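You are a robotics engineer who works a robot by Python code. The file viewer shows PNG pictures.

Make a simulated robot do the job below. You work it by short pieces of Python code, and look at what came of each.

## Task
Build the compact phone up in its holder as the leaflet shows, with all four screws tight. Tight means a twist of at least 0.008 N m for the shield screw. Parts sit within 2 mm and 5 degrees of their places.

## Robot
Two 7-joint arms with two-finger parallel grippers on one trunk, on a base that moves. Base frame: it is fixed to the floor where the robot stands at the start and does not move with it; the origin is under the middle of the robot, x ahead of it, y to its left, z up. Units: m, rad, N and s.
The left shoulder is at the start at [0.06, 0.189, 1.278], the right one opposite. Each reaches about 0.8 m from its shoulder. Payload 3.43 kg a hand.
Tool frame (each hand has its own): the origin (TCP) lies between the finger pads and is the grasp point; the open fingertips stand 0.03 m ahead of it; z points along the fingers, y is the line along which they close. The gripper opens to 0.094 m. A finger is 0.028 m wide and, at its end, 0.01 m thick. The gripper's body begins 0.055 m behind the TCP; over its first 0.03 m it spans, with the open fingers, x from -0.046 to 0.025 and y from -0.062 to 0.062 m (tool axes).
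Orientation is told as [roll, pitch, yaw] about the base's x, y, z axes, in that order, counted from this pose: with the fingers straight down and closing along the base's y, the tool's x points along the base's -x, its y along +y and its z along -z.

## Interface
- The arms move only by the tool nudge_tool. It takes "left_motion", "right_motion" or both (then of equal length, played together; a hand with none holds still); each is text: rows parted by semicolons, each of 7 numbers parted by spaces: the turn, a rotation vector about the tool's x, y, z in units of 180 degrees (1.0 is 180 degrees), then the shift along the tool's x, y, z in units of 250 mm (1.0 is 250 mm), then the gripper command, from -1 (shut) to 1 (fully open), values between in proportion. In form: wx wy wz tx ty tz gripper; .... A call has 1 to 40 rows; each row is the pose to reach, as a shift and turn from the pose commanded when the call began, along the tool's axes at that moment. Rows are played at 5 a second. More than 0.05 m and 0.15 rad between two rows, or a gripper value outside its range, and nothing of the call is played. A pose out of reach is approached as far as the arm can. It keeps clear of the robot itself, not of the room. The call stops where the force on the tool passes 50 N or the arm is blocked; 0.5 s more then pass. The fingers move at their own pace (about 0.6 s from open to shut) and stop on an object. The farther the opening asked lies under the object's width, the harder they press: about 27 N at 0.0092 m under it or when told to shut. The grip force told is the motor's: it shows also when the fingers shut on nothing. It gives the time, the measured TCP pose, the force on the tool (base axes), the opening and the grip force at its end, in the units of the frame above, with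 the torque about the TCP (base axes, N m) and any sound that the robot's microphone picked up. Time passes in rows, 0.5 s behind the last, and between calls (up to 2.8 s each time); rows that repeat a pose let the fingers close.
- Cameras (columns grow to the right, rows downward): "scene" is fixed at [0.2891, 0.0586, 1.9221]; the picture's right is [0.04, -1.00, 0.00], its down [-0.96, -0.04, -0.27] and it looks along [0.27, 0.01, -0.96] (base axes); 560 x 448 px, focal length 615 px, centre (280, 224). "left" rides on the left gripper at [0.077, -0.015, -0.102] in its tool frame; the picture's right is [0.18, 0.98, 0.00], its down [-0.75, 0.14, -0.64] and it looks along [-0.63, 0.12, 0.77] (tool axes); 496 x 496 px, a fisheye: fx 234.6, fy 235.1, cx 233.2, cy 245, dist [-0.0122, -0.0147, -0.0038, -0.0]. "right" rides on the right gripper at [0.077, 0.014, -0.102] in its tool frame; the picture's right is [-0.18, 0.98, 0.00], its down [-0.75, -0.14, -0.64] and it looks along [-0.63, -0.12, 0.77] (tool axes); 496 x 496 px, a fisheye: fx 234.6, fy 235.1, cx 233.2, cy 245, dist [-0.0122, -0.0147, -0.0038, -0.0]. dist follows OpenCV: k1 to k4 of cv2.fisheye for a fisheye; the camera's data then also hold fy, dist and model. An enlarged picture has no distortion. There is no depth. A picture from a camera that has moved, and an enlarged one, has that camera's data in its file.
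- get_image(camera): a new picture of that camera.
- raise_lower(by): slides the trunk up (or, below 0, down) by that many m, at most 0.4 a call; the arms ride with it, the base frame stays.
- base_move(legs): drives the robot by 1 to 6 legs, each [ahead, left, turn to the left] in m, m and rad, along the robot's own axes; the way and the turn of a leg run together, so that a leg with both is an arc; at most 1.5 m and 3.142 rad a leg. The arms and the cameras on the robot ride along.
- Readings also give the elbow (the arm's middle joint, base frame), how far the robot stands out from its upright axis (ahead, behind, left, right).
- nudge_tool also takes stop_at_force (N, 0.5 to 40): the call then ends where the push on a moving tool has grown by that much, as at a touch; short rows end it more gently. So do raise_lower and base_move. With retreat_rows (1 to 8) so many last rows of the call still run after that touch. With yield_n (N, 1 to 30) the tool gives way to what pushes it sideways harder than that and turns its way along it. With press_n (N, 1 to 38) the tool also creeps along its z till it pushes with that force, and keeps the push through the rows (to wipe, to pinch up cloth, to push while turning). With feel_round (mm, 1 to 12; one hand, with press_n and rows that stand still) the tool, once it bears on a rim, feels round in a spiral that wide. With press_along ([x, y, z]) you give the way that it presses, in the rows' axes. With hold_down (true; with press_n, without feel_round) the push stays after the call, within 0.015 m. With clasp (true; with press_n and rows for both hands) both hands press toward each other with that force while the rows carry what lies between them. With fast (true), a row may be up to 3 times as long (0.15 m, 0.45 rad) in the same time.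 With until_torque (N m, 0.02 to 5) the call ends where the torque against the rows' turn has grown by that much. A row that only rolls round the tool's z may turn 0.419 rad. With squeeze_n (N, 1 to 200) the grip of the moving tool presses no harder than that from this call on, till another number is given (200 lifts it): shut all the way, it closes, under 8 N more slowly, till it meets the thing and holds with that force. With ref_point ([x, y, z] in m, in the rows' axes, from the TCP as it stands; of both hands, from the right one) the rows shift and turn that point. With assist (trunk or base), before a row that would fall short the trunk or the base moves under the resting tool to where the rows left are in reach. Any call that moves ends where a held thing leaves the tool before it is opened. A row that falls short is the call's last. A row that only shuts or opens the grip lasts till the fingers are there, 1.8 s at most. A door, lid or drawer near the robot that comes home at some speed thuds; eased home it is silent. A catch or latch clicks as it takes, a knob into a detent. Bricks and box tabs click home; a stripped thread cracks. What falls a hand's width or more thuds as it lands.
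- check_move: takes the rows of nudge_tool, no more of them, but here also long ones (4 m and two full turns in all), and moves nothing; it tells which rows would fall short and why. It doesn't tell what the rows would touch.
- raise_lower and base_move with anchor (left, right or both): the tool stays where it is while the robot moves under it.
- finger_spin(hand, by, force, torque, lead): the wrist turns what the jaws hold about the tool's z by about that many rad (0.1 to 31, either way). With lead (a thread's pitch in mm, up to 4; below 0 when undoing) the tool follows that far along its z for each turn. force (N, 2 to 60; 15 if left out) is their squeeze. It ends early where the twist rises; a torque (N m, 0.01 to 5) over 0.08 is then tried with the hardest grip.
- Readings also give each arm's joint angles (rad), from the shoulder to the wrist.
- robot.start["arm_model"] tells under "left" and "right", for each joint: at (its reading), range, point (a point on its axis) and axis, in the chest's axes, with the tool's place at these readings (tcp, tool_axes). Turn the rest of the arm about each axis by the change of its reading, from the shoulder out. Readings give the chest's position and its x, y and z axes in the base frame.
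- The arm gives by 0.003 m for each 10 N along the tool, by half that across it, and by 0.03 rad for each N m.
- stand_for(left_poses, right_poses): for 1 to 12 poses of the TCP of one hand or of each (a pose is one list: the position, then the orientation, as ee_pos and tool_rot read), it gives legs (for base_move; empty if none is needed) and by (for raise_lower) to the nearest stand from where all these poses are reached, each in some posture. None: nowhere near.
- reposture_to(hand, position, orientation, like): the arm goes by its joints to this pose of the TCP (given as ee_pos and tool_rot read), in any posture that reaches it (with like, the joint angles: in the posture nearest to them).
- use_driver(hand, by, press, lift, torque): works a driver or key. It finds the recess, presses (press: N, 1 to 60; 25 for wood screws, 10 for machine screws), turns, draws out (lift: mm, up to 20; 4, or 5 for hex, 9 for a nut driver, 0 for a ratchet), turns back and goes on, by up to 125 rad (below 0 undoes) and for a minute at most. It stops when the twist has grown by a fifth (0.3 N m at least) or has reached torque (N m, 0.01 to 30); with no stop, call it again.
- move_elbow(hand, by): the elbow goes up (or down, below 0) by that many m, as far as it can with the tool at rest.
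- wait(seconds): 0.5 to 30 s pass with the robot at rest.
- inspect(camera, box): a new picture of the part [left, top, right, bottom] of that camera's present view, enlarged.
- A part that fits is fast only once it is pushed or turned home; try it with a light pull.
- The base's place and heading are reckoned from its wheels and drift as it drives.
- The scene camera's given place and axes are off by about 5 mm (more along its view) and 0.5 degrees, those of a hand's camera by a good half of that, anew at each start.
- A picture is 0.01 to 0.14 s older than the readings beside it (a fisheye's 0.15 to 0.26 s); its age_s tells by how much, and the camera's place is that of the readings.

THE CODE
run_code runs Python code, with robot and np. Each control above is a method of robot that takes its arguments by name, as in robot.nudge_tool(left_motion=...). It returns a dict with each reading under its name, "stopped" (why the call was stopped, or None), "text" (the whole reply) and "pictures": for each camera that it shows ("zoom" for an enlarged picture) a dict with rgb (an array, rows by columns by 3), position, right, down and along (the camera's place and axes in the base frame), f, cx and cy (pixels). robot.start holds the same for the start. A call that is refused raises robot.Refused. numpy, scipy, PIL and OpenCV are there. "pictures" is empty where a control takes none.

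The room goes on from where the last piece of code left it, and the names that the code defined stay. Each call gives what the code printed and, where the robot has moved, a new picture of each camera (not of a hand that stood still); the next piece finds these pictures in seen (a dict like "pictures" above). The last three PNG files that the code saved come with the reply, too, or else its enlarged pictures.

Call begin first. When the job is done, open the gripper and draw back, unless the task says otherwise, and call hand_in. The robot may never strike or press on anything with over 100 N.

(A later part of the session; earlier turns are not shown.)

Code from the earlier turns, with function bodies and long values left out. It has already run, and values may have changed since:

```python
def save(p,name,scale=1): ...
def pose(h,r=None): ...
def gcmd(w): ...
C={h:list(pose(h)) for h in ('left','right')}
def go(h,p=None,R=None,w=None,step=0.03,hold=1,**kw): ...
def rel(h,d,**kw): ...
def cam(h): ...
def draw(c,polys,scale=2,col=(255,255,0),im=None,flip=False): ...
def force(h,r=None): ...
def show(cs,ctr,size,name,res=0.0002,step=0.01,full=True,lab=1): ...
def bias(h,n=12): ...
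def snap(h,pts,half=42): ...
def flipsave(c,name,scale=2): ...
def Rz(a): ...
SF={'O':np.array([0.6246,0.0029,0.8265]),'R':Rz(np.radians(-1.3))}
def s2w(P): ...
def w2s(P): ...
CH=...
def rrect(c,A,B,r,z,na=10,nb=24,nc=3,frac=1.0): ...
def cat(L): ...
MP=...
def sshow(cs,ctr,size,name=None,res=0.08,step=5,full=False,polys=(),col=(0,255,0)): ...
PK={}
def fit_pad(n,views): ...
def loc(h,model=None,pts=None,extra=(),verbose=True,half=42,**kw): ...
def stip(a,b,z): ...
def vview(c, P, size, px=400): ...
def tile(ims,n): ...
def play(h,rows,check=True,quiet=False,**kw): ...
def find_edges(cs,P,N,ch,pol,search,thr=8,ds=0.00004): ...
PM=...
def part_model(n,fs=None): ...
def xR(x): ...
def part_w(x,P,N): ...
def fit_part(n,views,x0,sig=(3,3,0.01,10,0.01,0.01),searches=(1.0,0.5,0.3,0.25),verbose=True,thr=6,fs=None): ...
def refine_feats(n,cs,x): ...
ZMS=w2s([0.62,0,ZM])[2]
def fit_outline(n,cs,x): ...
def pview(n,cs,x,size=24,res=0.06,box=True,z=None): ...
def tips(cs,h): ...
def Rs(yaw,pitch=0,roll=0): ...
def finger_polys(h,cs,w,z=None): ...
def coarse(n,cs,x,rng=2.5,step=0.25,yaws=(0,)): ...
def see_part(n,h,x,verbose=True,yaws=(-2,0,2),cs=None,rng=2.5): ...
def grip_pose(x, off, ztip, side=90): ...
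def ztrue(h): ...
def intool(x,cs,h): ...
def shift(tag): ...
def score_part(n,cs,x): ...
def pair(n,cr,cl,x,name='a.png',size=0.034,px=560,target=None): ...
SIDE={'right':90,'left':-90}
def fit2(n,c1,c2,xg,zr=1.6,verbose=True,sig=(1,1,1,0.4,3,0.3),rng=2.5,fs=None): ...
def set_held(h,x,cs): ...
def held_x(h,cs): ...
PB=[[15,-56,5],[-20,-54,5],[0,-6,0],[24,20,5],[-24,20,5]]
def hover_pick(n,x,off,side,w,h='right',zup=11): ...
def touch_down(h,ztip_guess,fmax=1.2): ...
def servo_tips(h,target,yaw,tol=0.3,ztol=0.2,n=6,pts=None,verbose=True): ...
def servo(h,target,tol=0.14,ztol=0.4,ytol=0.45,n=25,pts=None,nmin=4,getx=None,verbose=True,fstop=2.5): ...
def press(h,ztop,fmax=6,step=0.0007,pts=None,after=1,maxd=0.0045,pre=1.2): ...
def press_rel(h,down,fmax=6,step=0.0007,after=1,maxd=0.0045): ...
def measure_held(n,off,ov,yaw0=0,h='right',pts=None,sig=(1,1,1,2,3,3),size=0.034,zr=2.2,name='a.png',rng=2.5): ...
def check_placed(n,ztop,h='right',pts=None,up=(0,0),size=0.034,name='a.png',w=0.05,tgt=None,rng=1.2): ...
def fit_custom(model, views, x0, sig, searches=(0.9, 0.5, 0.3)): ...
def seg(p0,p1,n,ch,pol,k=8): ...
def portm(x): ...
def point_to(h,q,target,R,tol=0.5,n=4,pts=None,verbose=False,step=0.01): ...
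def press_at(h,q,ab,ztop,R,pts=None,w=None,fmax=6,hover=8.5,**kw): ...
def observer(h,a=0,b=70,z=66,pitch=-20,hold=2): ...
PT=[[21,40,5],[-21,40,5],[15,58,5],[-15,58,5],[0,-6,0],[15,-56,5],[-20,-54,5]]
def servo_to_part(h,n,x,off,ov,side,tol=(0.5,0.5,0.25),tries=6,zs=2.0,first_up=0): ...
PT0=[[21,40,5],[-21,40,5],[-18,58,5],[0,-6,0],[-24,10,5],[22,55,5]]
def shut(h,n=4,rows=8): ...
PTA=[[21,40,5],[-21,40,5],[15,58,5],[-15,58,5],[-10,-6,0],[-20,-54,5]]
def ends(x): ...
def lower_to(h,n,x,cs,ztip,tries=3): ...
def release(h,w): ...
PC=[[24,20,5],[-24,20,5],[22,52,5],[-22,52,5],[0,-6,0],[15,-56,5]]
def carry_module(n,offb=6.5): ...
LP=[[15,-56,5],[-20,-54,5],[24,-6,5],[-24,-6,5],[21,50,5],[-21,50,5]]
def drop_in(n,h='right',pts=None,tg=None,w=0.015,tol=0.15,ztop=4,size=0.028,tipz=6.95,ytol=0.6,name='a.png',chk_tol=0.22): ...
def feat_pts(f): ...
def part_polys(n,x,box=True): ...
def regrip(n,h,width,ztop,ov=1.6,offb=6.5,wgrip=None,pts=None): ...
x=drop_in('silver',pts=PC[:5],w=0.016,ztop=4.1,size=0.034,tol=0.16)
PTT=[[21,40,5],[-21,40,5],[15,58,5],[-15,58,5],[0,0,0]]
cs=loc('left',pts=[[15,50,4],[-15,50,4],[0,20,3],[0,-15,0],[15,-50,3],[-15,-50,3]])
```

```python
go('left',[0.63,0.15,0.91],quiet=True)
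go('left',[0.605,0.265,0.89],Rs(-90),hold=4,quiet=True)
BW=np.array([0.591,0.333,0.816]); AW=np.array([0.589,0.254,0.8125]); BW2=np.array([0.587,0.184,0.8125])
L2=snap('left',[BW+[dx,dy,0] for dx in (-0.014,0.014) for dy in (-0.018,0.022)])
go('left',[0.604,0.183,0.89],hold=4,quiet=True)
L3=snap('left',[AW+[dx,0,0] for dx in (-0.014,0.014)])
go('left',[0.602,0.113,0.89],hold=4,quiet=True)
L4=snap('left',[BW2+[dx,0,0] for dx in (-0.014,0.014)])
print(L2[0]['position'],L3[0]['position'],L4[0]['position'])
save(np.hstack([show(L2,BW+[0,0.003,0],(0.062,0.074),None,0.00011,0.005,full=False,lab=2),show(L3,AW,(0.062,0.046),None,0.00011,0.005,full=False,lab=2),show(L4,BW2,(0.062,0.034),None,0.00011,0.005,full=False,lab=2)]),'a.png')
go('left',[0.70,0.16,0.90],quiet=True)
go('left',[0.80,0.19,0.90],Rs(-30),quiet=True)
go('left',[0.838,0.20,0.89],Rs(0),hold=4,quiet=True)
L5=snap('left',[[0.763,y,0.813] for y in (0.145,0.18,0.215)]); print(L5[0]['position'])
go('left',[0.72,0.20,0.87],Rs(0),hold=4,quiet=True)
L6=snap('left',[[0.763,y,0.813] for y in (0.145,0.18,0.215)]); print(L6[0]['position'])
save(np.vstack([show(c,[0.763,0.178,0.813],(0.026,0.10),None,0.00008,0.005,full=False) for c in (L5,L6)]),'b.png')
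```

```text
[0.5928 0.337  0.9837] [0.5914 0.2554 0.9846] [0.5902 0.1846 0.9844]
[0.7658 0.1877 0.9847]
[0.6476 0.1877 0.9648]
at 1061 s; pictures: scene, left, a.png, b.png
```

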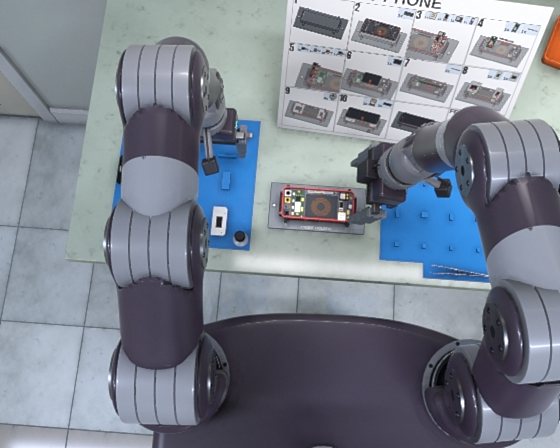

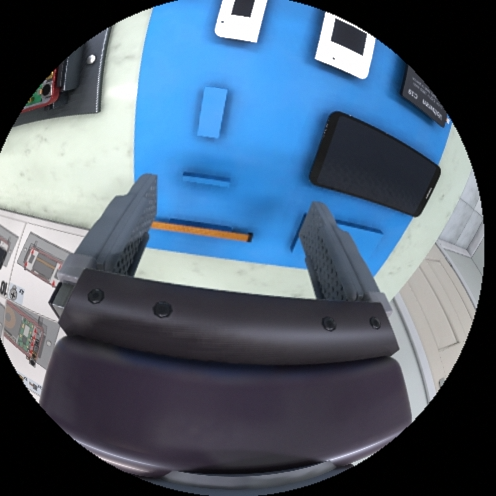

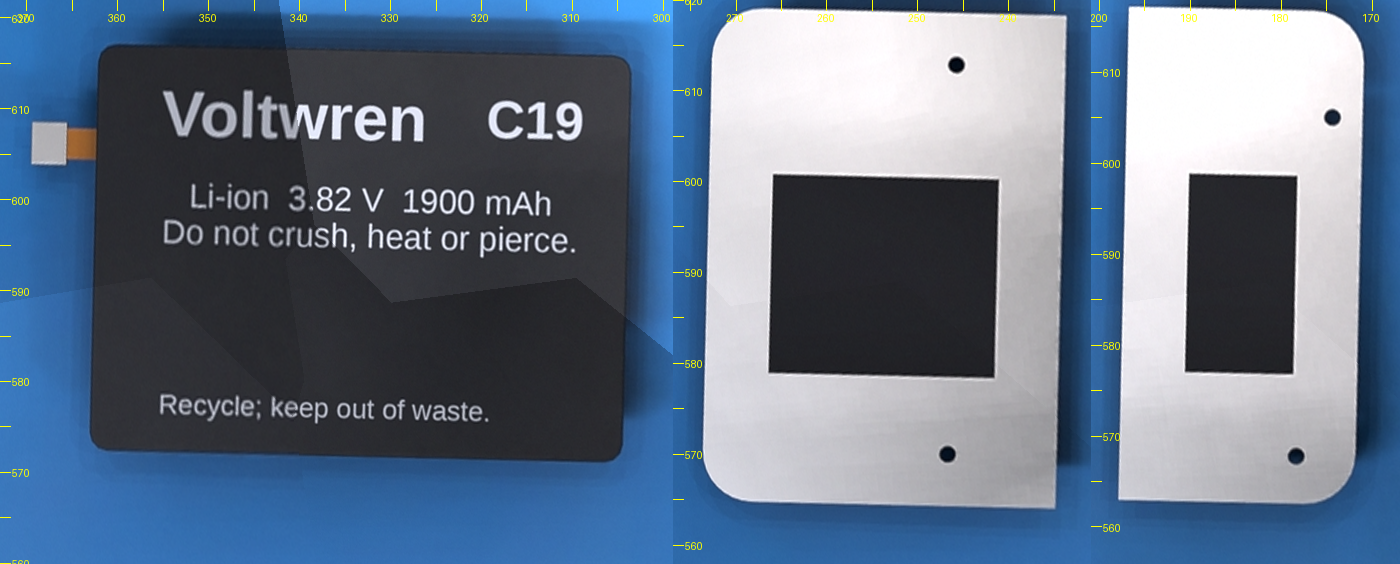

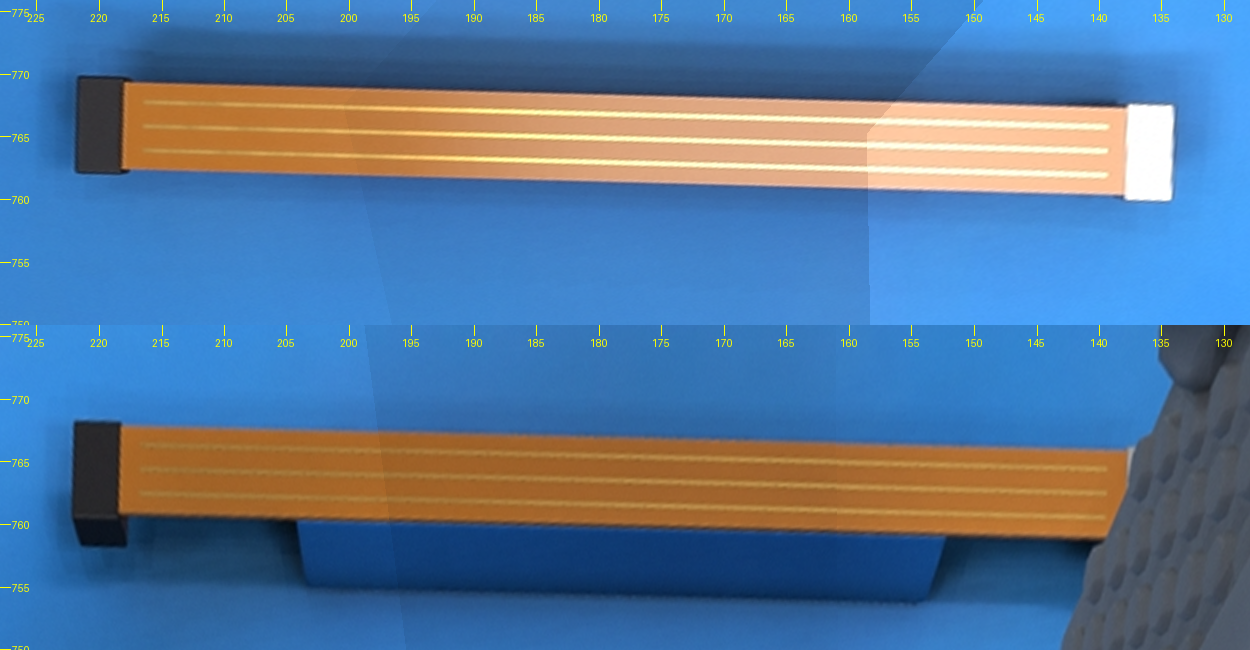

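```python
import inspect as _ins
names=['go','rel','play','path_rows','repost','rebias','probe','touch_down','force','shut','release','Rd','Rs','stip','observer','upd','pose','cam','look','snap','show','sshow','vview','draw','pair','tile','save','flipsave','tri','proj','loc','tips','tool_of','intool','finger_polys','fit_part','refine_feats','coarse','see_part','fit2','fit_custom','seg','part_polys','hover_pick','lower_to','servo_to_part','measure_held','servo','drop_in','check_placed','press_at','servo_tips','point_to','press_rel','shell_model']
print(PM)
print(PK)
r=robot.get_image(camera='scene')
from PIL import Image
Image.fromarray(r['pictures']['scene']['rgb']).resize((1120,896)).save('sc.png')
```

```text
rel (h, d, **kw)
play (h, rows, check=True, quiet=False, **kw)
path_rows (h, wps, step=0.03, astep=0.1, hold=1)
repost (h, p, R, like=None)
rebias (h)
probe (h, d, maxd, step=0.001, fmax=2.0, hold=4, verbose=True)
touch_down (h, ztip_guess, fmax=1.2)
force (h, r=None)
shut (h, n=4, rows=8)
release (h, w)
Rd (roll=0, pitch=0, yaw=0)
Rs (yaw, pitch=0, roll=0)
stip (a, b, z)
observer (h, a=0, b=70, z=66, pitch=-20, hold=2)
upd (r)
pose (h, r=None)
cam (h)
look (h, P, half=42, name=None, scale=2, flip=True, c=None)
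snap (h, pts, half=42)
show (cs, ctr, size, name, res=0.0002, step=0.01, full=True, lab=1)
sshow (cs, ctr, size, name=None, res=0.08, step=5, full=False, polys=(), col=(0, 255, 0))
vview (c, P, size, px=400)
draw (c, polys, scale=2, col=(255, 255, 0), im=None, flip=False)
pair (n, cr, cl, x, name='a.png', size=0.034, px=560, target=None)
tile (ims, n)
save (p, name, scale=1)
flipsave (c, name, scale=2)
tri (obs)
proj (c, P)
loc (h, model=None, pts=None, extra=(), verbose=True, half=42, **kw)
tips (cs, h)
tool_of (c, h)
intool (x, cs, h)
finger_polys (h, cs, w, z=None)
fit_part (n, views, x0, sig=(3, 3, 0.01, 10, 0.01, 0.01), searches=(1.0, 0.5, 0.3, 0.25), verbose=True, thr=6, fs=None)
refine_feats (n, cs, x)
coarse (n, cs, x, rng=2.5, step=0.25, yaws=(0,))
see_part (n, h, x, verbose=True, yaws=(-2, 0, 2), cs=None, rng=2.5)
fit2 (n, c1, c2, xg, zr=1.6, verbose=True, sig=(1, 1, 1, 0.4, 3, 0.3), rng=2.5, fs=None)
fit_custom (model, views, x0, sig, searches=(0.9, 0.5, 0.3))
seg (p0, p1, n, ch, pol, k=8)
part_polys (n, x, box=True)
hover_pick (n, x, off, side, w, h='right', zup=11)
lower_to (h, n, x, cs, ztip, tries=3)
servo_to_part (h, n, x, off, ov, side, tol=(0.5, 0.5, 0.25), tries=6, zs=2.0, first_up=0)
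measure_held (n, off, ov, yaw0=0, h='right', pts=None, sig=(1, 1, 1, 2, 3, 3), size=0.034, zr=2.2, name='a.png', rng=2.5)
servo (h, target, tol=0.14, ztol=0.4, ytol=0.45, n=25, pts=None, nmin=4, getx=None, verbose=True, fstop=2.5)
drop_in (n, h='right', pts=None, tg=None, w=0.015, tol=0.15, ztop=4, size=0.028, tipz=6.95, ytol=0.6, name='a.png', chk_tol=0.22)
check_placed (n, ztop, h='right', pts=None, up=(0, 0), size=0.034, name='a.png', w=0.05, tgt=None, rng=1.2)
press_at (h, q, ab, ztop, R, pts=None, w=None, fmax=6, hover=8.5, **kw)
servo_tips (h, target, yaw, tol=0.3, ztol=0.2, n=6, pts=None, verbose=True)
point_to (h, q, target, R, tol=0.5, n=4, pts=None, verbose=False, step=0.01)
press_rel (h, down, fmax=6, step=0.0007, after=1, maxd=0.0045)
shell_model (m=None, coil=True, posts=(0, 1, 2, 3), rim=True)
{'vib': {'h': 3.0, 'size': (18.4, 8.5), 'f': [['r', 2.25, -0.02, 11.81, 6.67, 0.05, 'lum', 1, 0], ['r', -6.989999999999999, 0.0, 2.48, 5.36, 0.05, 'gold', -1, 0]]}, 'spk': {'h': 3.96, 'size': (14.5, 17.5), 'f': [['r', 0.0, 2.46, 9.5, 8.56, 0.05, 'lum', -1, 0], ['r', 2.98, -6.04, 2.59, 2.53, 0.05, 'gold', -1, 0], ['r', -3.0, -6.07, 2.54, 2.54, 0.05, 'gold', -1, 0]]}, 'cage': {'h': 2.5, 'size': (15, 13), 'f': [['r', 0, 0, 14.95, 12.91, 0, 'lum', -1, 0], ['r', 6.65, -0.04, 1.45, 9.9, 0.02, 'gold', -1, 0], ['r', 2.23, -2.47, 2.34, 0.82, 0.02, 'lum', 1, 0], ['r', 2.23, 0.01, 2.34, 0.84, 0.02, 'lum', 1, 0], ['r', 2.23, 2.51, 2.35, 0.83, 0.02, 'lum', 1, 0], ['r', -2.25, -2.48, 2.3, 0.83, 0.02, 'lum', 1, 0], ['r', -2.26, 0.01, 2.32, 0.85, 0.02, 'lum', 1, 0], ['r', -2.25, 2.49, 2.32, 0.83, 0.02, 'lum', 1, 0]]}, 'port': {'h': 0.8, 'size': (24.9, 8.7), 'f': [['r', 0, 0, 24.9, 8.7, -0.05, 'any', 0, 1], ['r', -6.7, 1.87, 8.01, 4.07, 0.05, 'gold', -1, 0], ['r', 3.5, -1.2, 7.3, 5.2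, 3.4, 'any', 0, 0]]}, 'silver': {'h': 4.0, 'size': (11.5, 12), 'f': [['r', 0, 0, 10.67, 11.32, 0, 'any', 0, 0], ['c', 0, 0, 8.99, 8.99, 0.35, 'lum', 1, 1], ['c', 0, 0, 8.99, 8.99, 0.0, 'lum', 1, -1], ['r', 0, -10.63, 4.7053094254791095, 3.497073600859117, -1.9, 'lum', -1, 0]]}, 'gold': {'h': 4.0, 'size': (10, 10), 'f': [['r', 0, 0, 9.28, 9.33, 0, 'any', 0, 0], ['c', 0, 0, 6.93, 6.93, 0.35, 'gold', 1, 1], ['c', 0, 0, 6.93, 6.93, 0.0, 'gold', 1, -1], ['r', 0, -10.63, 4.710545822572466, 3.325242214410293, -1.8, 'lum', -1, 0]]}, 'front': {'h': 3.2, 'size': (7.5, 8), 'f': [['c', 0, 0, 5.06, 5.06, 0.35, 'any', 0, 1], ['c', 0, 0, 5.06, 5.06, 0.0, 'any', 0, -1], ['r', 0, -10.7, 4.71, 3.3, -1.0, 'lum', -1, 0], ['r', 0, -6.5, 3.45, 4.9, -1.1, 'gold', -1, 0]]}, 'ear': {'h': 2.8, 'size': (10.5, 9), 'f': [['r', 0, 0, 10.1, 8.6, 0, 'any', 0, 0], ['g', -0.0, 0.75, 7.0, 4.43, 0.02, 'lum', 1, 0], ['r', 0, -12.16, 4.678574175221947, 3.3644738790272632, -0.55, 'lum', -1, 0]]}, 'mb': {'h': 1.0, 'size': (51.8, 22), 'f': [['c', 21.41, 0, 4.2, 4.2, 0, 'green', 1, -1], ['c', -21.41, 0, 4.2, 4.2, 0, 'green', 1, -1], ['r', 17.12, 8.73, 4.86, 3.56, 0.05, 'gold', -1, 0], ['r', 3.96, 8.71, 4.86, 3.55, 0.05, 'gold', -1, 0], ['r', -8.71, 8.72, 4.86, 3.56, 0.05, 'gold', -1, 0], ['r', -20.16, 8.73, 4.85, 3.59, 0.05, 'gold', -1, 0], ['r', 7.96, -8.0, 6.03, 4.05, 0.05, 'gold', -1, 0], ['r', -10.49, -8.01, 8.01, 4.04, 0.05, 'gold', -1, 0]]}, 'aer': {'h': 3.0, 'size': (4.3, 52.85), 'f': [['r', 0, 0, 4.0, 52.5, 0, 'lum', -1, 0], ['r', 0.0, 9.53, 1.12, 29.73, 0.02, 'gold', -1, 0], ['r', 0.0, -22.67, 2.82, 4.45, 0.05, 'lum', 1, 0]]}}
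{'silver': array([17.1679, 55.6657, 11.4952, 12.0374]), 'gold': array([ 4.005 , 55.6591,  9.943 ,  9.9868]), 'ear': array([-8.6655, 57.1913, 10.4953,  9.0249]), 'front': array([-20.1261,  55.7099,   7.5201,   8.0036]), 'mb': array([ 0.0139, 36.3087, 51.7788, 22.0409]), 'bat': array([-3.471 , -6.5096, 44.7889, 58.7978]), 'aer': array([23.7548, -6.5302,  4.2838, 52.8508]), 'spk': array([ 18.6382, -47.0783,  14.4954,  17.4675]), 'vib': array([ -0.2342, -42.59  ,  18.3836,   8.4951]), 'cage': array([-19.3676, -44.8178,  15.0041,  12.9796]), 'port': array([ -3.4749, -58.1218,  24.8604,   8.7094])}
at 1061 s; pictures: sc.png
```

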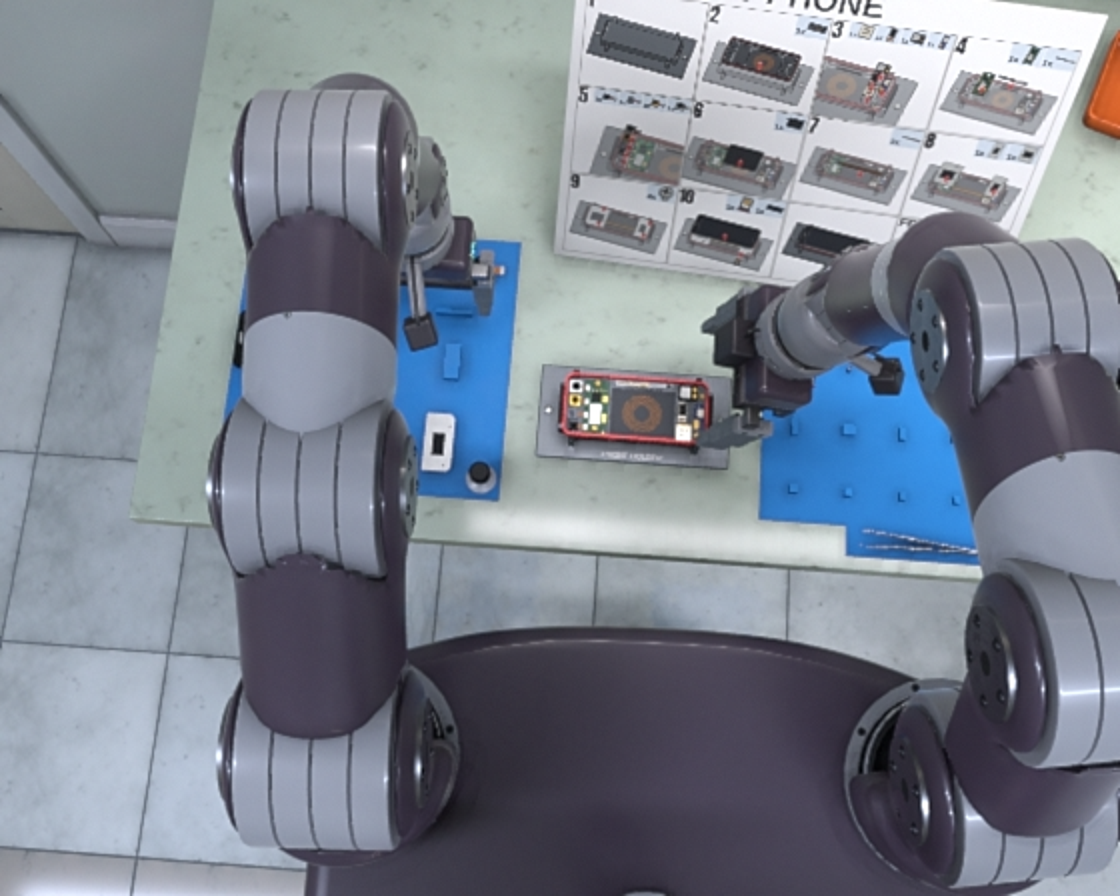

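```python
Image.new('RGB',(8,8)).save('t.png')
```

```text
at 1061 s; pictures: t.png
```

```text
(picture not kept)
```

```python
Image.new('RGB',(8,8)).save('t.png')
```

```text
at 1061 s; pictures: t.png
```

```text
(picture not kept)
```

```python
print(PB,PT,PT0,PTA,PTT,PC,LP)
Image.new('RGB',(8,8)).save('t.png')
```

```text
[[15, -56, 5], [-20, -54, 5], [0, -6, 0], [24, 20, 5], [-24, 20, 5]] [[21, 40, 5], [-21, 40, 5], [15, 58, 5], [-15, 58, 5], [0, -6, 0], [15, -56, 5], [-20, -54, 5]] [[21, 40, 5], [-21, 40, 5], [-18, 58, 5], [0, -6, 0], [-24, 10, 5], [22, 55, 5]] [[21, 40, 5], [-21, 40, 5], [15, 58, 5], [-15, 58, 5], [-10, -6, 0], [-20, -54, 5]] [[21, 40, 5], [-21, 40, 5], [15, 58, 5], [-15, 58, 5], [0, 0, 0]] [[24, 20, 5], [-24, 20, 5], [22, 52, 5], [-22, 52, 5], [0, -6, 0], [15, -56, 5]] [[15, -56, 5], [-20, -54, 5], [24, -6, 5], [-24, -6, 5], [21, 50, 5], [-21, 50, 5]]
at 1061 s; pictures: t.png
```

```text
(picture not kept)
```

```python
print(MP, CH, SIDE)
Image.new('RGB',(8,8)).save('t.png')
```

```text
[ 29.5163  65.6541   8.0136   1.9263   6.2926   4.8521   1.8943   0.7922   7.6197  17.8411  -3.4879  -5.9645  21.4177  36.3229 -21.4012  36.3331  15.4218
 -59.9301 -21.8884 -56.7285] {'red': array([ 1. , -0.5, -0.5]), 'lum': array([0.3333, 0.3333, 0.3333]), 'gold': array([ 0.6,  0.4, -1. ]), 'blue': array([-1.,  0.,  1.]), 'R': array([1., 0., 0.]), 'green': array([-0.5,  1. , -0.5]), 'any': array([0., 0., 0.])} {'right': 90, 'left': -90}
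at 1061 s; pictures: t.png
```

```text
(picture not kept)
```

```python
import os,glob
print(sorted(glob.glob('*.png')))
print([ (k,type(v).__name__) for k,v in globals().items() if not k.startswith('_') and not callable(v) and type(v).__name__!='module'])
Image.new('RGB',(8,8)).save('t.png')
```

```text
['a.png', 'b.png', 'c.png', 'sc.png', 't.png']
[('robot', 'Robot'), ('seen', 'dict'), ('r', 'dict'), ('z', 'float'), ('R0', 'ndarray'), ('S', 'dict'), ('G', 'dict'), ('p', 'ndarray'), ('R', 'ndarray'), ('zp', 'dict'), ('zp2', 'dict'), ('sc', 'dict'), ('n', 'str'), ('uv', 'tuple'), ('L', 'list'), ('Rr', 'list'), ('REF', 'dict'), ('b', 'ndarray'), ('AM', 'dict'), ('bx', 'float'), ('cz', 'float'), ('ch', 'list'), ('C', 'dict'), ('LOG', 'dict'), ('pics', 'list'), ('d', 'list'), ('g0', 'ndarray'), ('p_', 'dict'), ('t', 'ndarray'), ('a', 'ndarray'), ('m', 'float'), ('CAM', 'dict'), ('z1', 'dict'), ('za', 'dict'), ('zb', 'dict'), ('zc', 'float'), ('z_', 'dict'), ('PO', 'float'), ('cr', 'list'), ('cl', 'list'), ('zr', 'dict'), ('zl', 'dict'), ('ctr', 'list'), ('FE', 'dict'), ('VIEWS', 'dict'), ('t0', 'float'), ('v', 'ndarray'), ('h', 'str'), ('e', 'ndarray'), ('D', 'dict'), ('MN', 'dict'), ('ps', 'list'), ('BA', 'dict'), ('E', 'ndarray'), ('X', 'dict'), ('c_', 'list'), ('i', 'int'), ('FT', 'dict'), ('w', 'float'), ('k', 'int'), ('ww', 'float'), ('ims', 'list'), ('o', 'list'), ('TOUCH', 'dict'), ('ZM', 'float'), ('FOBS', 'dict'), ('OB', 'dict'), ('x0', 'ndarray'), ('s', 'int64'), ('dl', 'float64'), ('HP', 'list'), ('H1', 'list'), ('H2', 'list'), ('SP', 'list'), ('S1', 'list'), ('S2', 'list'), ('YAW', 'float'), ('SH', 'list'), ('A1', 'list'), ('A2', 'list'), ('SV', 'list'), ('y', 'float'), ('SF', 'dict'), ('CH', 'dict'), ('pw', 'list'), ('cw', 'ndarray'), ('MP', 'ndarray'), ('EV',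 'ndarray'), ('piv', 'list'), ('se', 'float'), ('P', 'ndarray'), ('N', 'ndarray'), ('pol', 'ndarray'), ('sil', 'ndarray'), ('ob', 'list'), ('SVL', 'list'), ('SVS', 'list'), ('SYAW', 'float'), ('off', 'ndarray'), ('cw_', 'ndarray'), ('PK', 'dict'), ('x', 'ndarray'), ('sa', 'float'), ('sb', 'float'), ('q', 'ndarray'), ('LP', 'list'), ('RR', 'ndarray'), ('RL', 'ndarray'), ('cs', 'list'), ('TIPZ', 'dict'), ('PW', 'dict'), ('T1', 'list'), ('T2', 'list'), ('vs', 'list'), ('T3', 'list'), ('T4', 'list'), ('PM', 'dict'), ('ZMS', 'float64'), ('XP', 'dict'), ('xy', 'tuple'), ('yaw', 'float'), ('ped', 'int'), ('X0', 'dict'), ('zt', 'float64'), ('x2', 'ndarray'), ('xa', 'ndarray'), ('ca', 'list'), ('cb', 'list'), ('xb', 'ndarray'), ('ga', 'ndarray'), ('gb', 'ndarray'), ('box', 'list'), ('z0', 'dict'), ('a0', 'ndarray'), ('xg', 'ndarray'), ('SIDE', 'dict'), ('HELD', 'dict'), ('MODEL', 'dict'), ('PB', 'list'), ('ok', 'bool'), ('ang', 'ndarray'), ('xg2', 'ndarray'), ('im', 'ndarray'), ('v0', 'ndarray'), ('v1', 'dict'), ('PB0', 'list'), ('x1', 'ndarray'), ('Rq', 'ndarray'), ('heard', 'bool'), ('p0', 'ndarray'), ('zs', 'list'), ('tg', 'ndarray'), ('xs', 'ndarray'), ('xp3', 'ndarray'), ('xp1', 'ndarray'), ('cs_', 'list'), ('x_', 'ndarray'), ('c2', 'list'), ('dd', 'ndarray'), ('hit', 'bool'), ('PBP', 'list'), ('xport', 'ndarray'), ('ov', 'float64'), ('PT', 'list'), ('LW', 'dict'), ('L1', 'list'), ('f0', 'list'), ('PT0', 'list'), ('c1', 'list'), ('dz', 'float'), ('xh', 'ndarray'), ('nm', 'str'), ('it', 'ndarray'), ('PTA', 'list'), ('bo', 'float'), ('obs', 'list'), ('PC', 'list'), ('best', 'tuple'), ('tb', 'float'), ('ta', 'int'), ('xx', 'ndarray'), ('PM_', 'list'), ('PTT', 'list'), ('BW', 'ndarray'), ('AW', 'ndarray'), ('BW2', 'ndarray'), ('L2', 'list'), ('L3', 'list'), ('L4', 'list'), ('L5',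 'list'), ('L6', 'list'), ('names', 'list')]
at 1061 s; pictures: t.png
```

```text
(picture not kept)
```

```python
ims=[]
for box in ([335,50,415,114],[395,56,475,120],[450,60,530,124],[278,82,358,146],[330,88,410,152],[385,92,465,156]):
    ims.append(robot.inspect(camera='scene',box=box)['pictures']['zoom']['rgb'])
save(tile(ims,3),'a.png')
show(L2,[0.594,0.335,0.816],0.09,'b.png',res=0.0001)
print(len(L2),L2[0]['position'])
```

```text
4 [0.5928 0.337  0.9837]
at 1061 s; pictures: a.png, b.png
```

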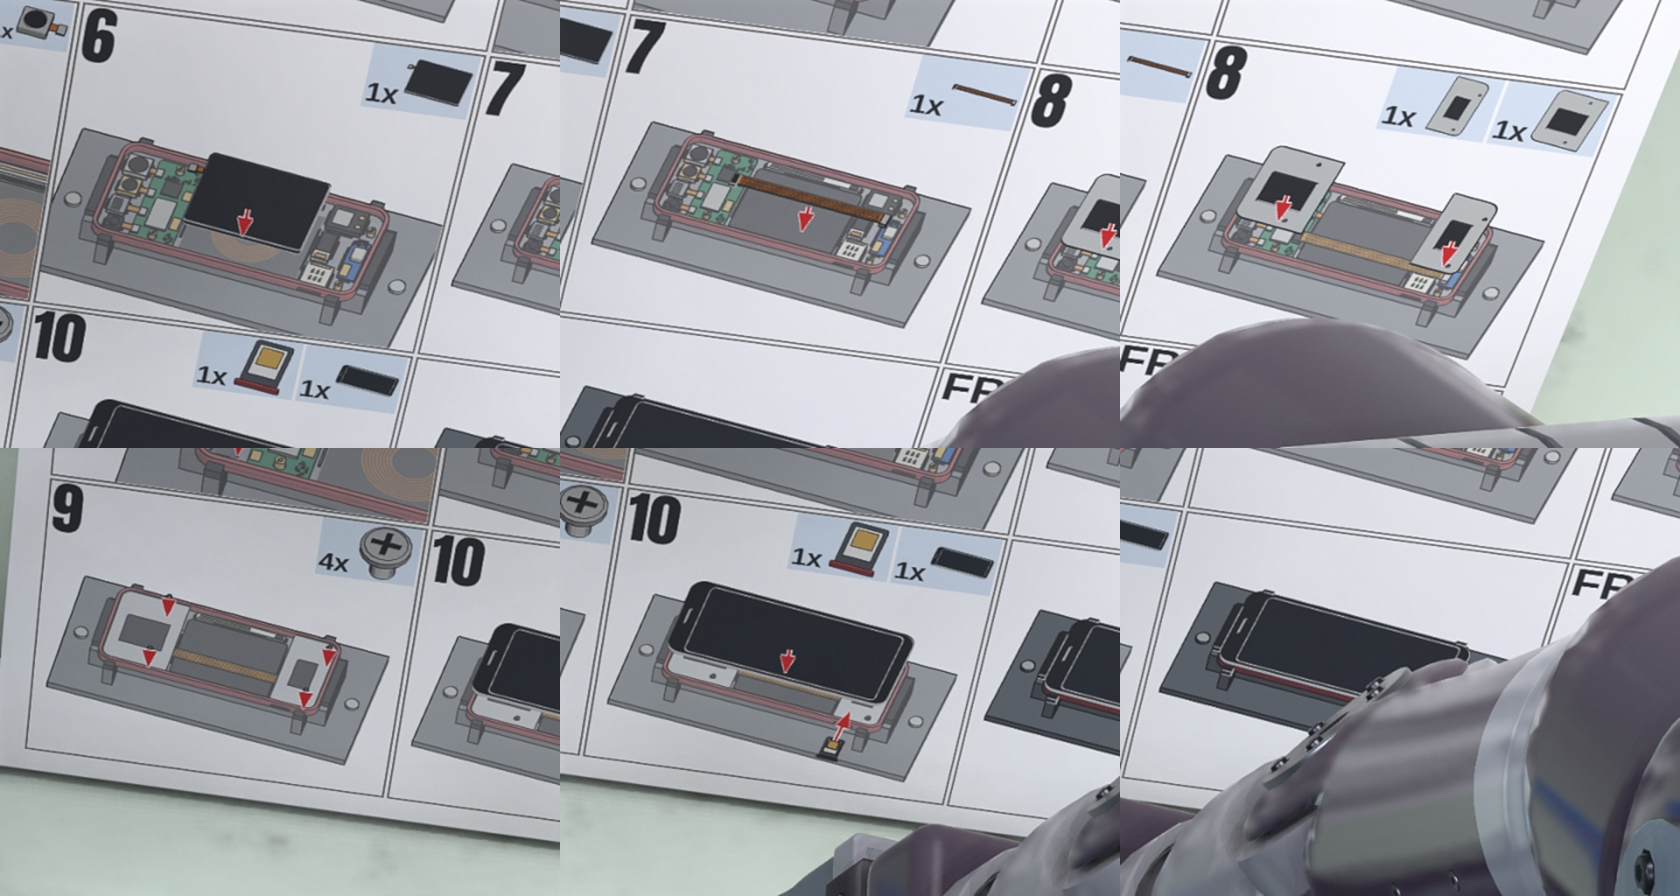

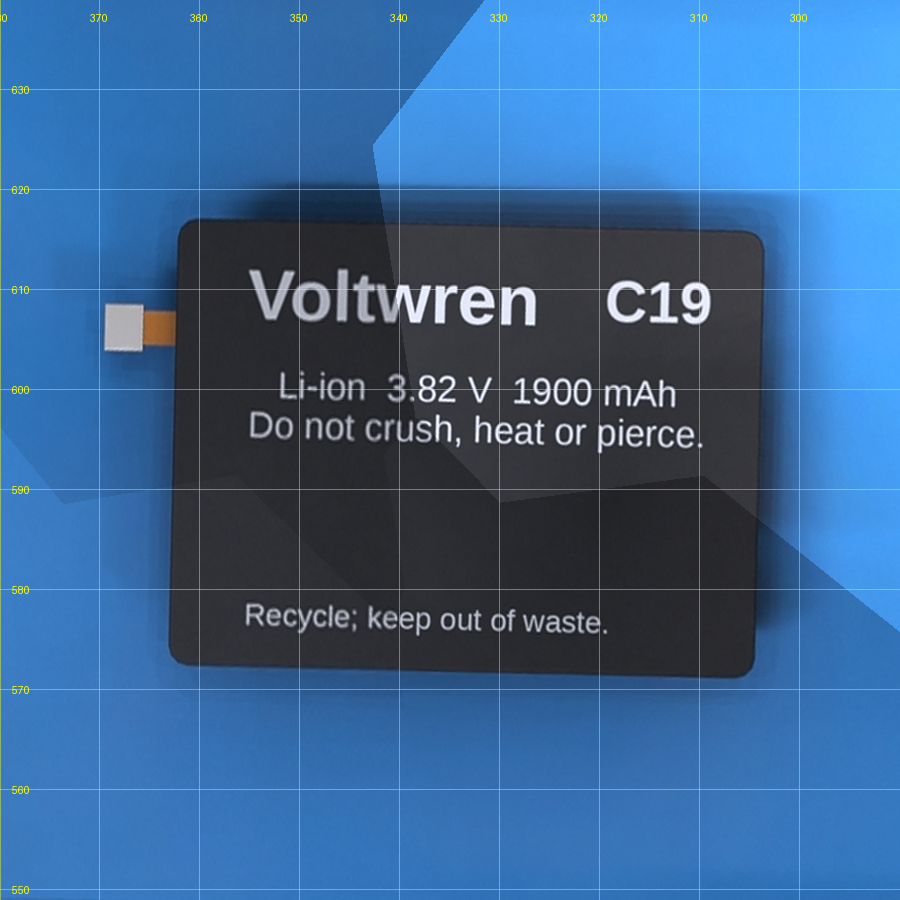

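```python
PM['bat']=dict(h=4.0,size=(44.7,58.7),f=[['r',0,0,44.6,58.6,0,'blue',1,1],['r',11.43,34.7,4.6,3.8,-0.5,'lum',-1,0]])
xb0=np.r_[w2s([0.5942,0.3333,0.816]),0.3,0,0]; print(xb0)
xb0=fit_part('bat',[L2],xb0,searches=(1.0,0.5,0.3)); refine_feats('bat',L2,xb0)
go('left',[0.66,0.27,0.89],Rs(-45),hold=0,quiet=True)
go('left',*grip_pose(xb0,(0,0),xb0[2]+22,-90),w=0.066,hold=4)
bp=[s2w(xb0[:3]+np.array(v)) for v in ([12,20,0],[-12,20,0],[12,-16,0],[-12,-16,0],[11,33,0])]
cs=snap('left',bp)
x=fit_part('bat',[L2,cs],xb0,sig=(2,2,2,2,1,1),searches=(1.0,0.5,0.3))
v=vview(cs[4],s2w(xb0[:3]+[11,31,0]),(0.03,0.02),600)
c=cam('left'); flipsave(c,'b.png')
save(np.array(draw(v,[s2w(p) for p in part_polys('bat',x)],1,(0,255,0))),'a.png')
```

```text
[-39.394  328.7282 -10.4      0.3      0.       0.    ]
bat x [-39.47 328.77 -10.39   0.31  -0.    -0.  ] inl [(58, 73)] sd [0.01 0.01 0.01 0.03 0.01 0.01]
[[0, 0, 44.6, 58.6], [11.36, 34.62, 4.64, 3.8]]
left at [0.5941 0.3333 0.868 ] [  0.    0.  -91.3] err [ 1.   0.1 -0. ] [-0.3  0.1 -0.3] F [-0.07, -0.05, 0.09] w 0.0663 gf 0.1
bat x [-39.47 328.82 -10.32   0.28  -0.43   0.18] inl [(62, 69), (16, 20)] sd [0.02 0.02 0.04 0.02 0.17 0.21]
at 1066 s; pictures: scene, left, b.png, a.png
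```

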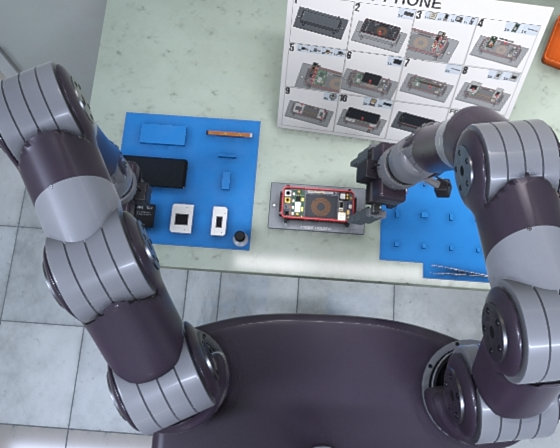

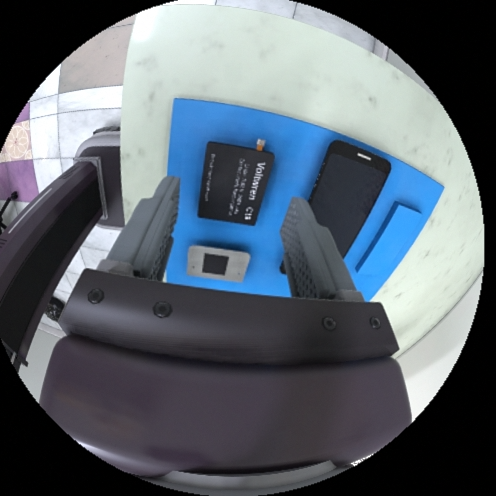

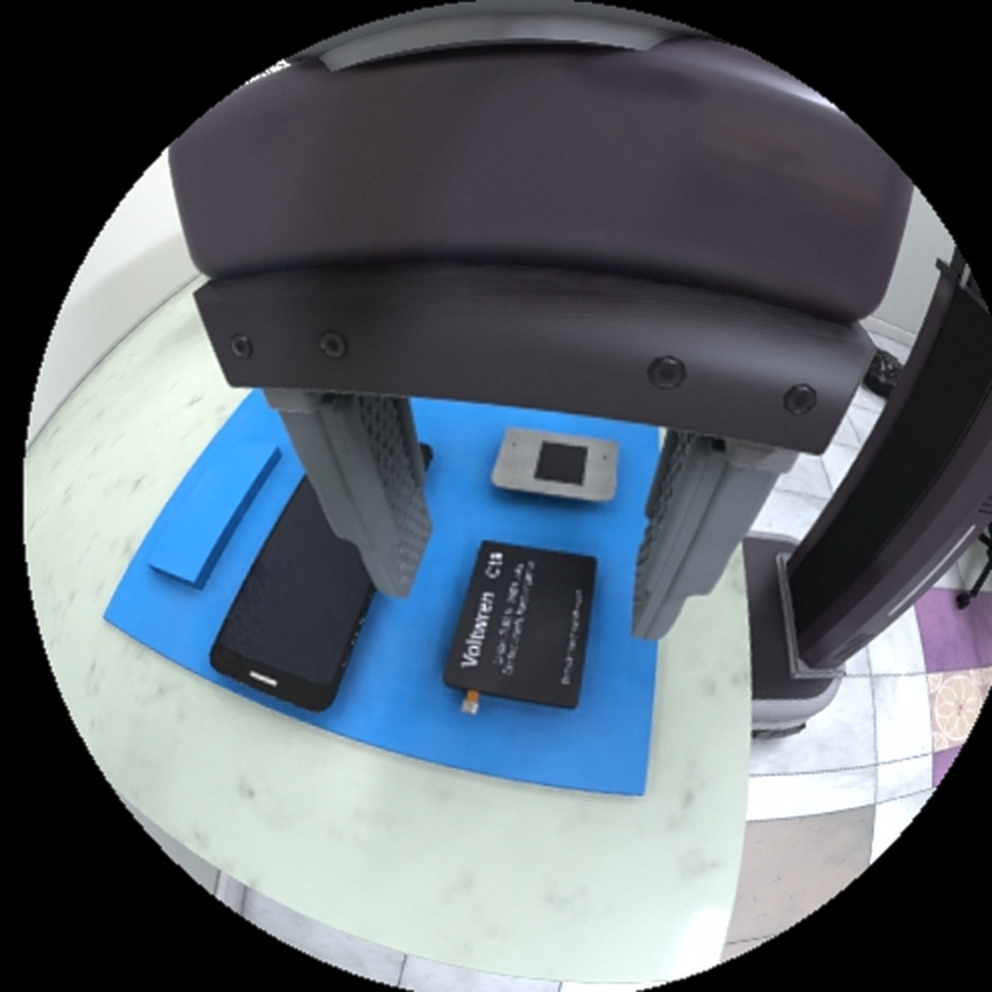

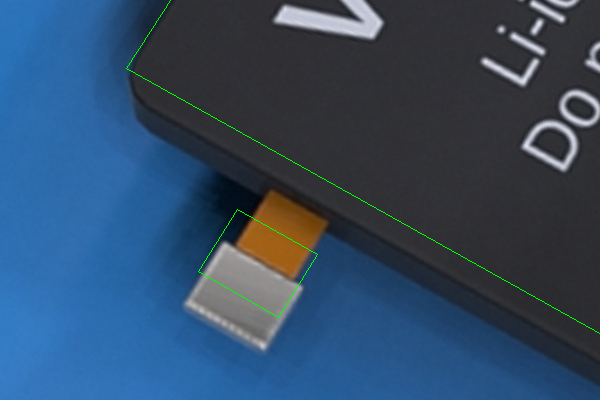

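```python
def batmodel(x):
    sa,sb,pa,pb,pz,psa,psb,th=x[6:14]
    top=cat([rrect((0,0),sa/2,sb/2,2,0,12,14,0,0.9)+('blue',1,0), rrect((pa,pb),psa/2,psb/2,0.5,pz,3,3,0,0.9)+('lum',-1,0)])
    L=[seg([-19,-sb/2,0],[19,-sb/2,0],[0,-1,0],'blue',1,14), seg([sa/2,-25,0],[sa/2,25,0],[1,0,0],'blue',1,14), seg([-sa/2,-25,0],[-sa/2,25,0],[-1,0,0],'blue',1,14),
       seg([-19,sb/2,-th],[5,sb/2,-th],[0,1,0],'blue',1,10), rrect((pa,pb),psa/2,psb/2,0.5,pz,3,3,0,0.9)+('any',0,0)]
    return [top[:4],cat(L)[:4]]
best=None
xx=np.r_[xb0[:2],-11.6,xb0[3],0,0,45,59.1,11.55,35.3,-2.0,4.75,3.9,3.5]
xx=fit_custom(batmodel,[L2,cs],xx,[2,2,2,2,0.05,0.05,1,1,1,1,1,.5,.5,1],searches=(1.2,0.8,0.5,0.3))
PM['bat']['f']=[['r',0,0,xx[6],xx[7],0,'blue',1,1],['r',xx[8],xx[9],xx[11],xx[12],xx[10],'lum',-1,0]]
ims=[]
for P,c_ in (([11,31,0],cs[4]),([-17,24,0],cs[1]),([17,-24,0],cs[2]),([-17,-24,0],cs[3])):
    v=vview(c_,s2w(xx[:3]+P),(0.03,0.02),600); ims.append(np.array(draw(v,[s2w(p) for p in part_polys('bat',xx)],1,(0,255,0))))
save(tile(ims,2),'a.png')
```

```text
x [-39.41 328.72 -12.93   0.28   0.01  -0.04  45.53  59.55  11.7   35.5   -2.48   4.82   3.89   4.83] inl [(60, 62), (64, 64)] sd [0.01 0.01 0.05 0.03 0.05 0.05 0.02 0.03 0.03 0.02 0.1  0.04 0.03 0.12]
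at 1066 s; pictures: a.png
```

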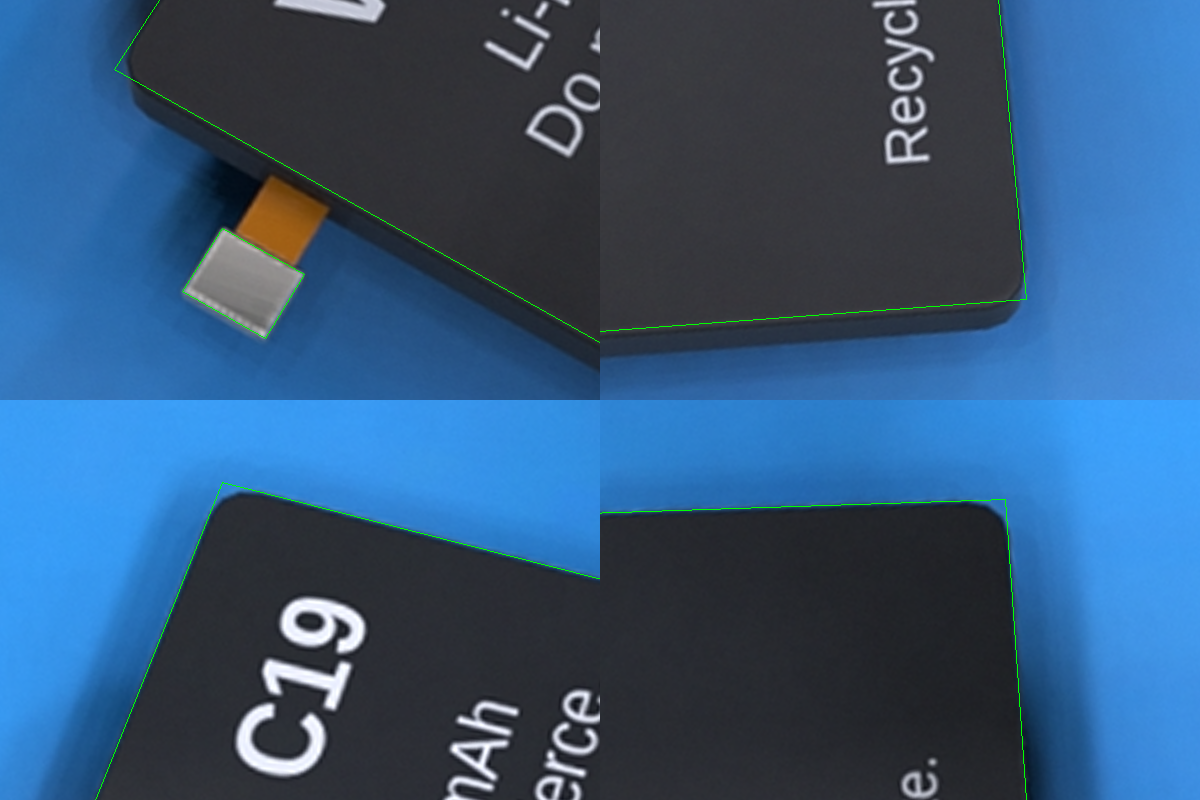

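```python
x1=np.r_[xx[:2],-11,xx[3],0,0,44.79,58.8,11.43,34.81,-2.0,4.7,3.8,4.0]
cp=w2s(cs[0]['position']); x1[:3]=cp+(xx[:3]-cp)*0.984
xa=fit_custom(lambda x:batmodel(x)[1:],[cs],x1,[3,3,3,2,0.3,0.3,.01,.01,.2,.01,1,.5,.5,1],searches=(1.2,0.8,0.5,0.3))
cp=w2s(L2[0]['position']); x1[:3]=cp+(xx[:3]-cp)*0.984
xb=fit_custom(lambda x:batmodel(x)[:1],[L2],x1,[3,3,3,2,0.3,0.3,.01,.1,.2,.01,1,.5,.5,1],searches=(1.2,0.8,0.5,0.3))
print(tips(cs,'left'), pose('left'), C['left'][0], bias('left'))
save(np.zeros((8,8,3),np.uint8),'a.png')
```

```text
x [-39.66 330.21 -10.19   0.29   0.05  -0.08  44.79  58.8   11.47  34.81  -1.98   4.73   3.79   3.52] inl [(64, 64)] sd [0.01 0.08 0.07 0.04 0.16 0.12 0.01 0.01 0.06 0.01 0.35 0.04 0.04 0.29]
x [-39.42 328.78 -10.57   0.28  -0.11  -0.09  44.79  58.73  11.38  34.81  -1.36   4.66   3.83   4.  ] inl [(63, 63)] sd [0.01 0.02 0.08 0.03 0.2  0.21 0.01 0.03 0.03 0.01 0.18 0.04 0.04 1.  ]
(array([-39.3666, 328.7111,  12.2186]), array([ -0.0872,  -0.1688, -89.9651])) (array([0.5951, 0.3334, 0.868 ]), array([[ 0.0282,  0.9996, -0.0021],
       [ 0.9996, -0.0282, -0.0049],
       [-0.005 , -0.002 , -1.    ]])) [0.5941 0.3333 0.868 ] (array([-0.0004, -0.0005,  0.0002]), array([-0.0007, -0.0001, -0.0029]))
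at 1066 s; pictures: a.png
```

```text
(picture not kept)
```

```python
PM['bat']['f']=[['r',0,0,44.79,58.8,0,'blue',1,1],['r',11.43,34.81,4.7,3.8,-1.9,'lum',-1,0]]
def batfit(cs,x,sig=(3,3,2,2,0.2,0.2)):
    def mdl(y): return batmodel(np.r_[y,44.79,58.8,11.43,34.81,-1.9,4.7,3.8,3.6])[1:]
    return fit_custom(mdl,[cs],x[:6],sig,searches=(1.2,0.8,0.5,0.3))
x=xa[:6].copy()
t,ang=tips(cs,'left')
go('left',C['left'][0]+SF['R']@np.r_[x[:2]-t[:2],-17.5]*1e-3,Rz(np.radians(x[3]-90-ang[2]))@C['left'][1],w=0.053,step=0.008,hold=4)
for k in range(3):
    cs=snap('left',bp); x=batfit(cs,x); t,ang=tips(cs,'left'); print(x[:3]-t,x[3]-90-ang[2],force('left'))
    e=x[:3]-t+[0,0,-2.3]
    if np.abs(e).max()<0.35: break
    go('left',C['left'][0]+SF['R']@e*1e-3,step=0.003,hold=4,quiet=True)
cs=snap('left',bp); x=batfit(cs,x); t,ang=tips(cs,'left'); print(x[:3]-t,x[3]-90-ang[2],force('left'))
v=vview(cs,s2w(x[:3]+[0,5,0]),(0.08,0.06),900)
save(np.array(draw(v,[s2w(p) for p in part_polys('bat',x)+finger_polys('left',cs,0.053)],1,(0,255,0))),'a.png')
```

```text
left at [0.5939 0.3349 0.8505] [  0.   0. -91.] err [ 0.6 -0.1 -0. ] [-0.1  0.1 -0.2] F [0.11, -0.1, -0.06] w 0.053 gf 0.1
x [-39.66 330.01 -10.25   0.18   0.11   0.1 ] inl [(64, 64)] sd [0.01 0.03 0.06 0.03 0.06 0.09]
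[ 0.2781 -0.2817 -5.2275] -0.14188836569181262 [ 0.11 -0.1  -0.06]
x [-39.09 329.37 -10.87   0.2    0.18   0.01] inl [(64, 64)] sd [0.01 0.03 0.05 0.03 0.06 0.09]
[ 0.3952 -0.1014  2.1034] -0.11752573500392316 [ 0.03 -0.09 -0.22]
x [-39.55 329.77 -11.19   0.25   0.16  -0.17] inl [(63, 64)] sd [0.01 0.03 0.05 0.03 0.06 0.09]
[-0.5958  0.2208  2.0431] -0.08859542899810435 [ 0.25 -0.12 -0.22]
x [-39.69 329.82 -11.29   0.28   0.08  -0.13] inl [(64, 64)] sd [0.01 0.03 0.05 0.03 0.06 0.09]
[-0.5798  0.2204  2.0322] -0.05398866494303434 [-0.14  0.08 -0.07]
at 1071 s; pictures: scene, left, a.png
```

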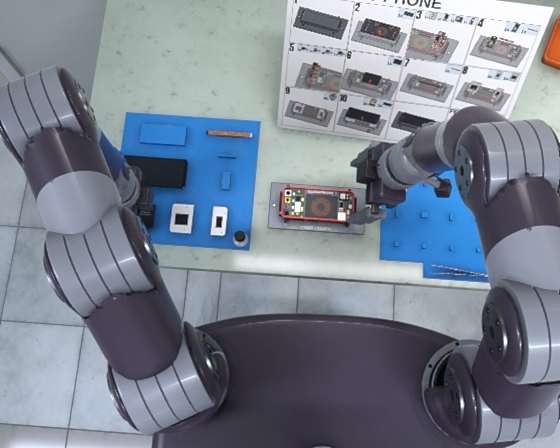

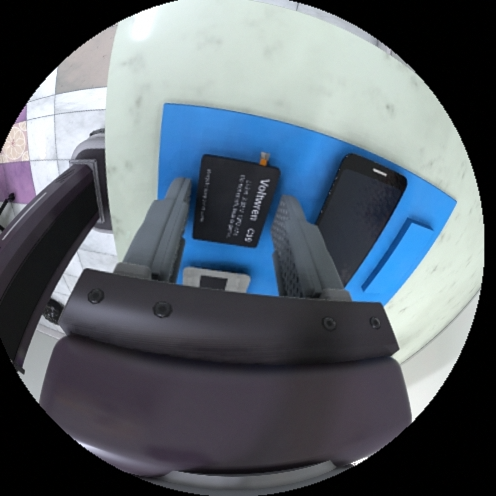

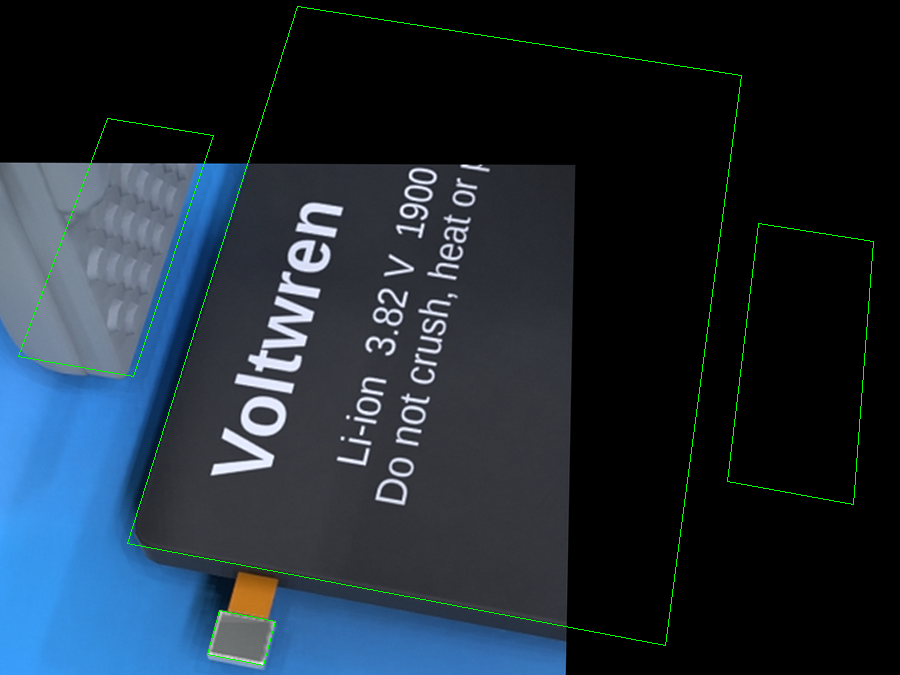

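```python
rel('left',SF['R']@np.array([-0.35,0,-0.4])*1e-3,hold=3,quiet=True)
play('left',[(C['left'][0],C['left'][1],gcmd(w_)) for w_ in (0.049,0.049,0.0425,0.0425,0.0425,0.0425,0.0425,0.0425)],check=False)
cs=snap('left',bp); x=batfit(cs,x,sig=(3,3,2,2,2,2)); print(intool(x,cs,'left'))
rel('left',[0,0,0.015],step=0.004,hold=4)
x[2]+=15; bp2=[p+[0,0,0.015] for p in bp]
cs=snap('left',bp2); x=batfit(cs,x,sig=(3,3,2,2,2,2)); print(intool(x,cs,'left')); set_held('left',x,cs)
v=vview(cs,s2w(x[:3]+[5,15,0]),(0.06,0.045),700)
save(np.array(draw(v,[s2w(p) for p in part_polys('bat',x)],1,(0,255,0))),'a.png')
```

```text
left at [0.5936 0.3347 0.8421] [  0.   0. -91.] err [ 1.   1.3 -0.8] [-0.2  0.2 -0.2] F [-0.06, 0.03, 0.06] w 0.0445 gf 6.8
x [-39.48 330.18 -10.5    0.54   0.02   1.73] inl [(56, 57)] sd [0.02 0.03 0.06 0.03 0.07 0.1 ]
[-0.3125  0.0693 -3.5429]
left at [0.5936 0.3347 0.8571] [  0.   0. -91.] err [-0.1 -0.7 -0. ] [-0.2  0.2 -0.2] F [-0.06, 0.06, -0.03] w 0.0445 gf 7.1
x [-40.21 329.48   4.33   0.49  -0.06   1.66] inl [(53, 57)] sd [0.02 0.03 0.07 0.03 0.07 0.1 ]
[-0.4001  0.1022 -3.39  ]
at 1076 s; pictures: scene, left, a.png
```

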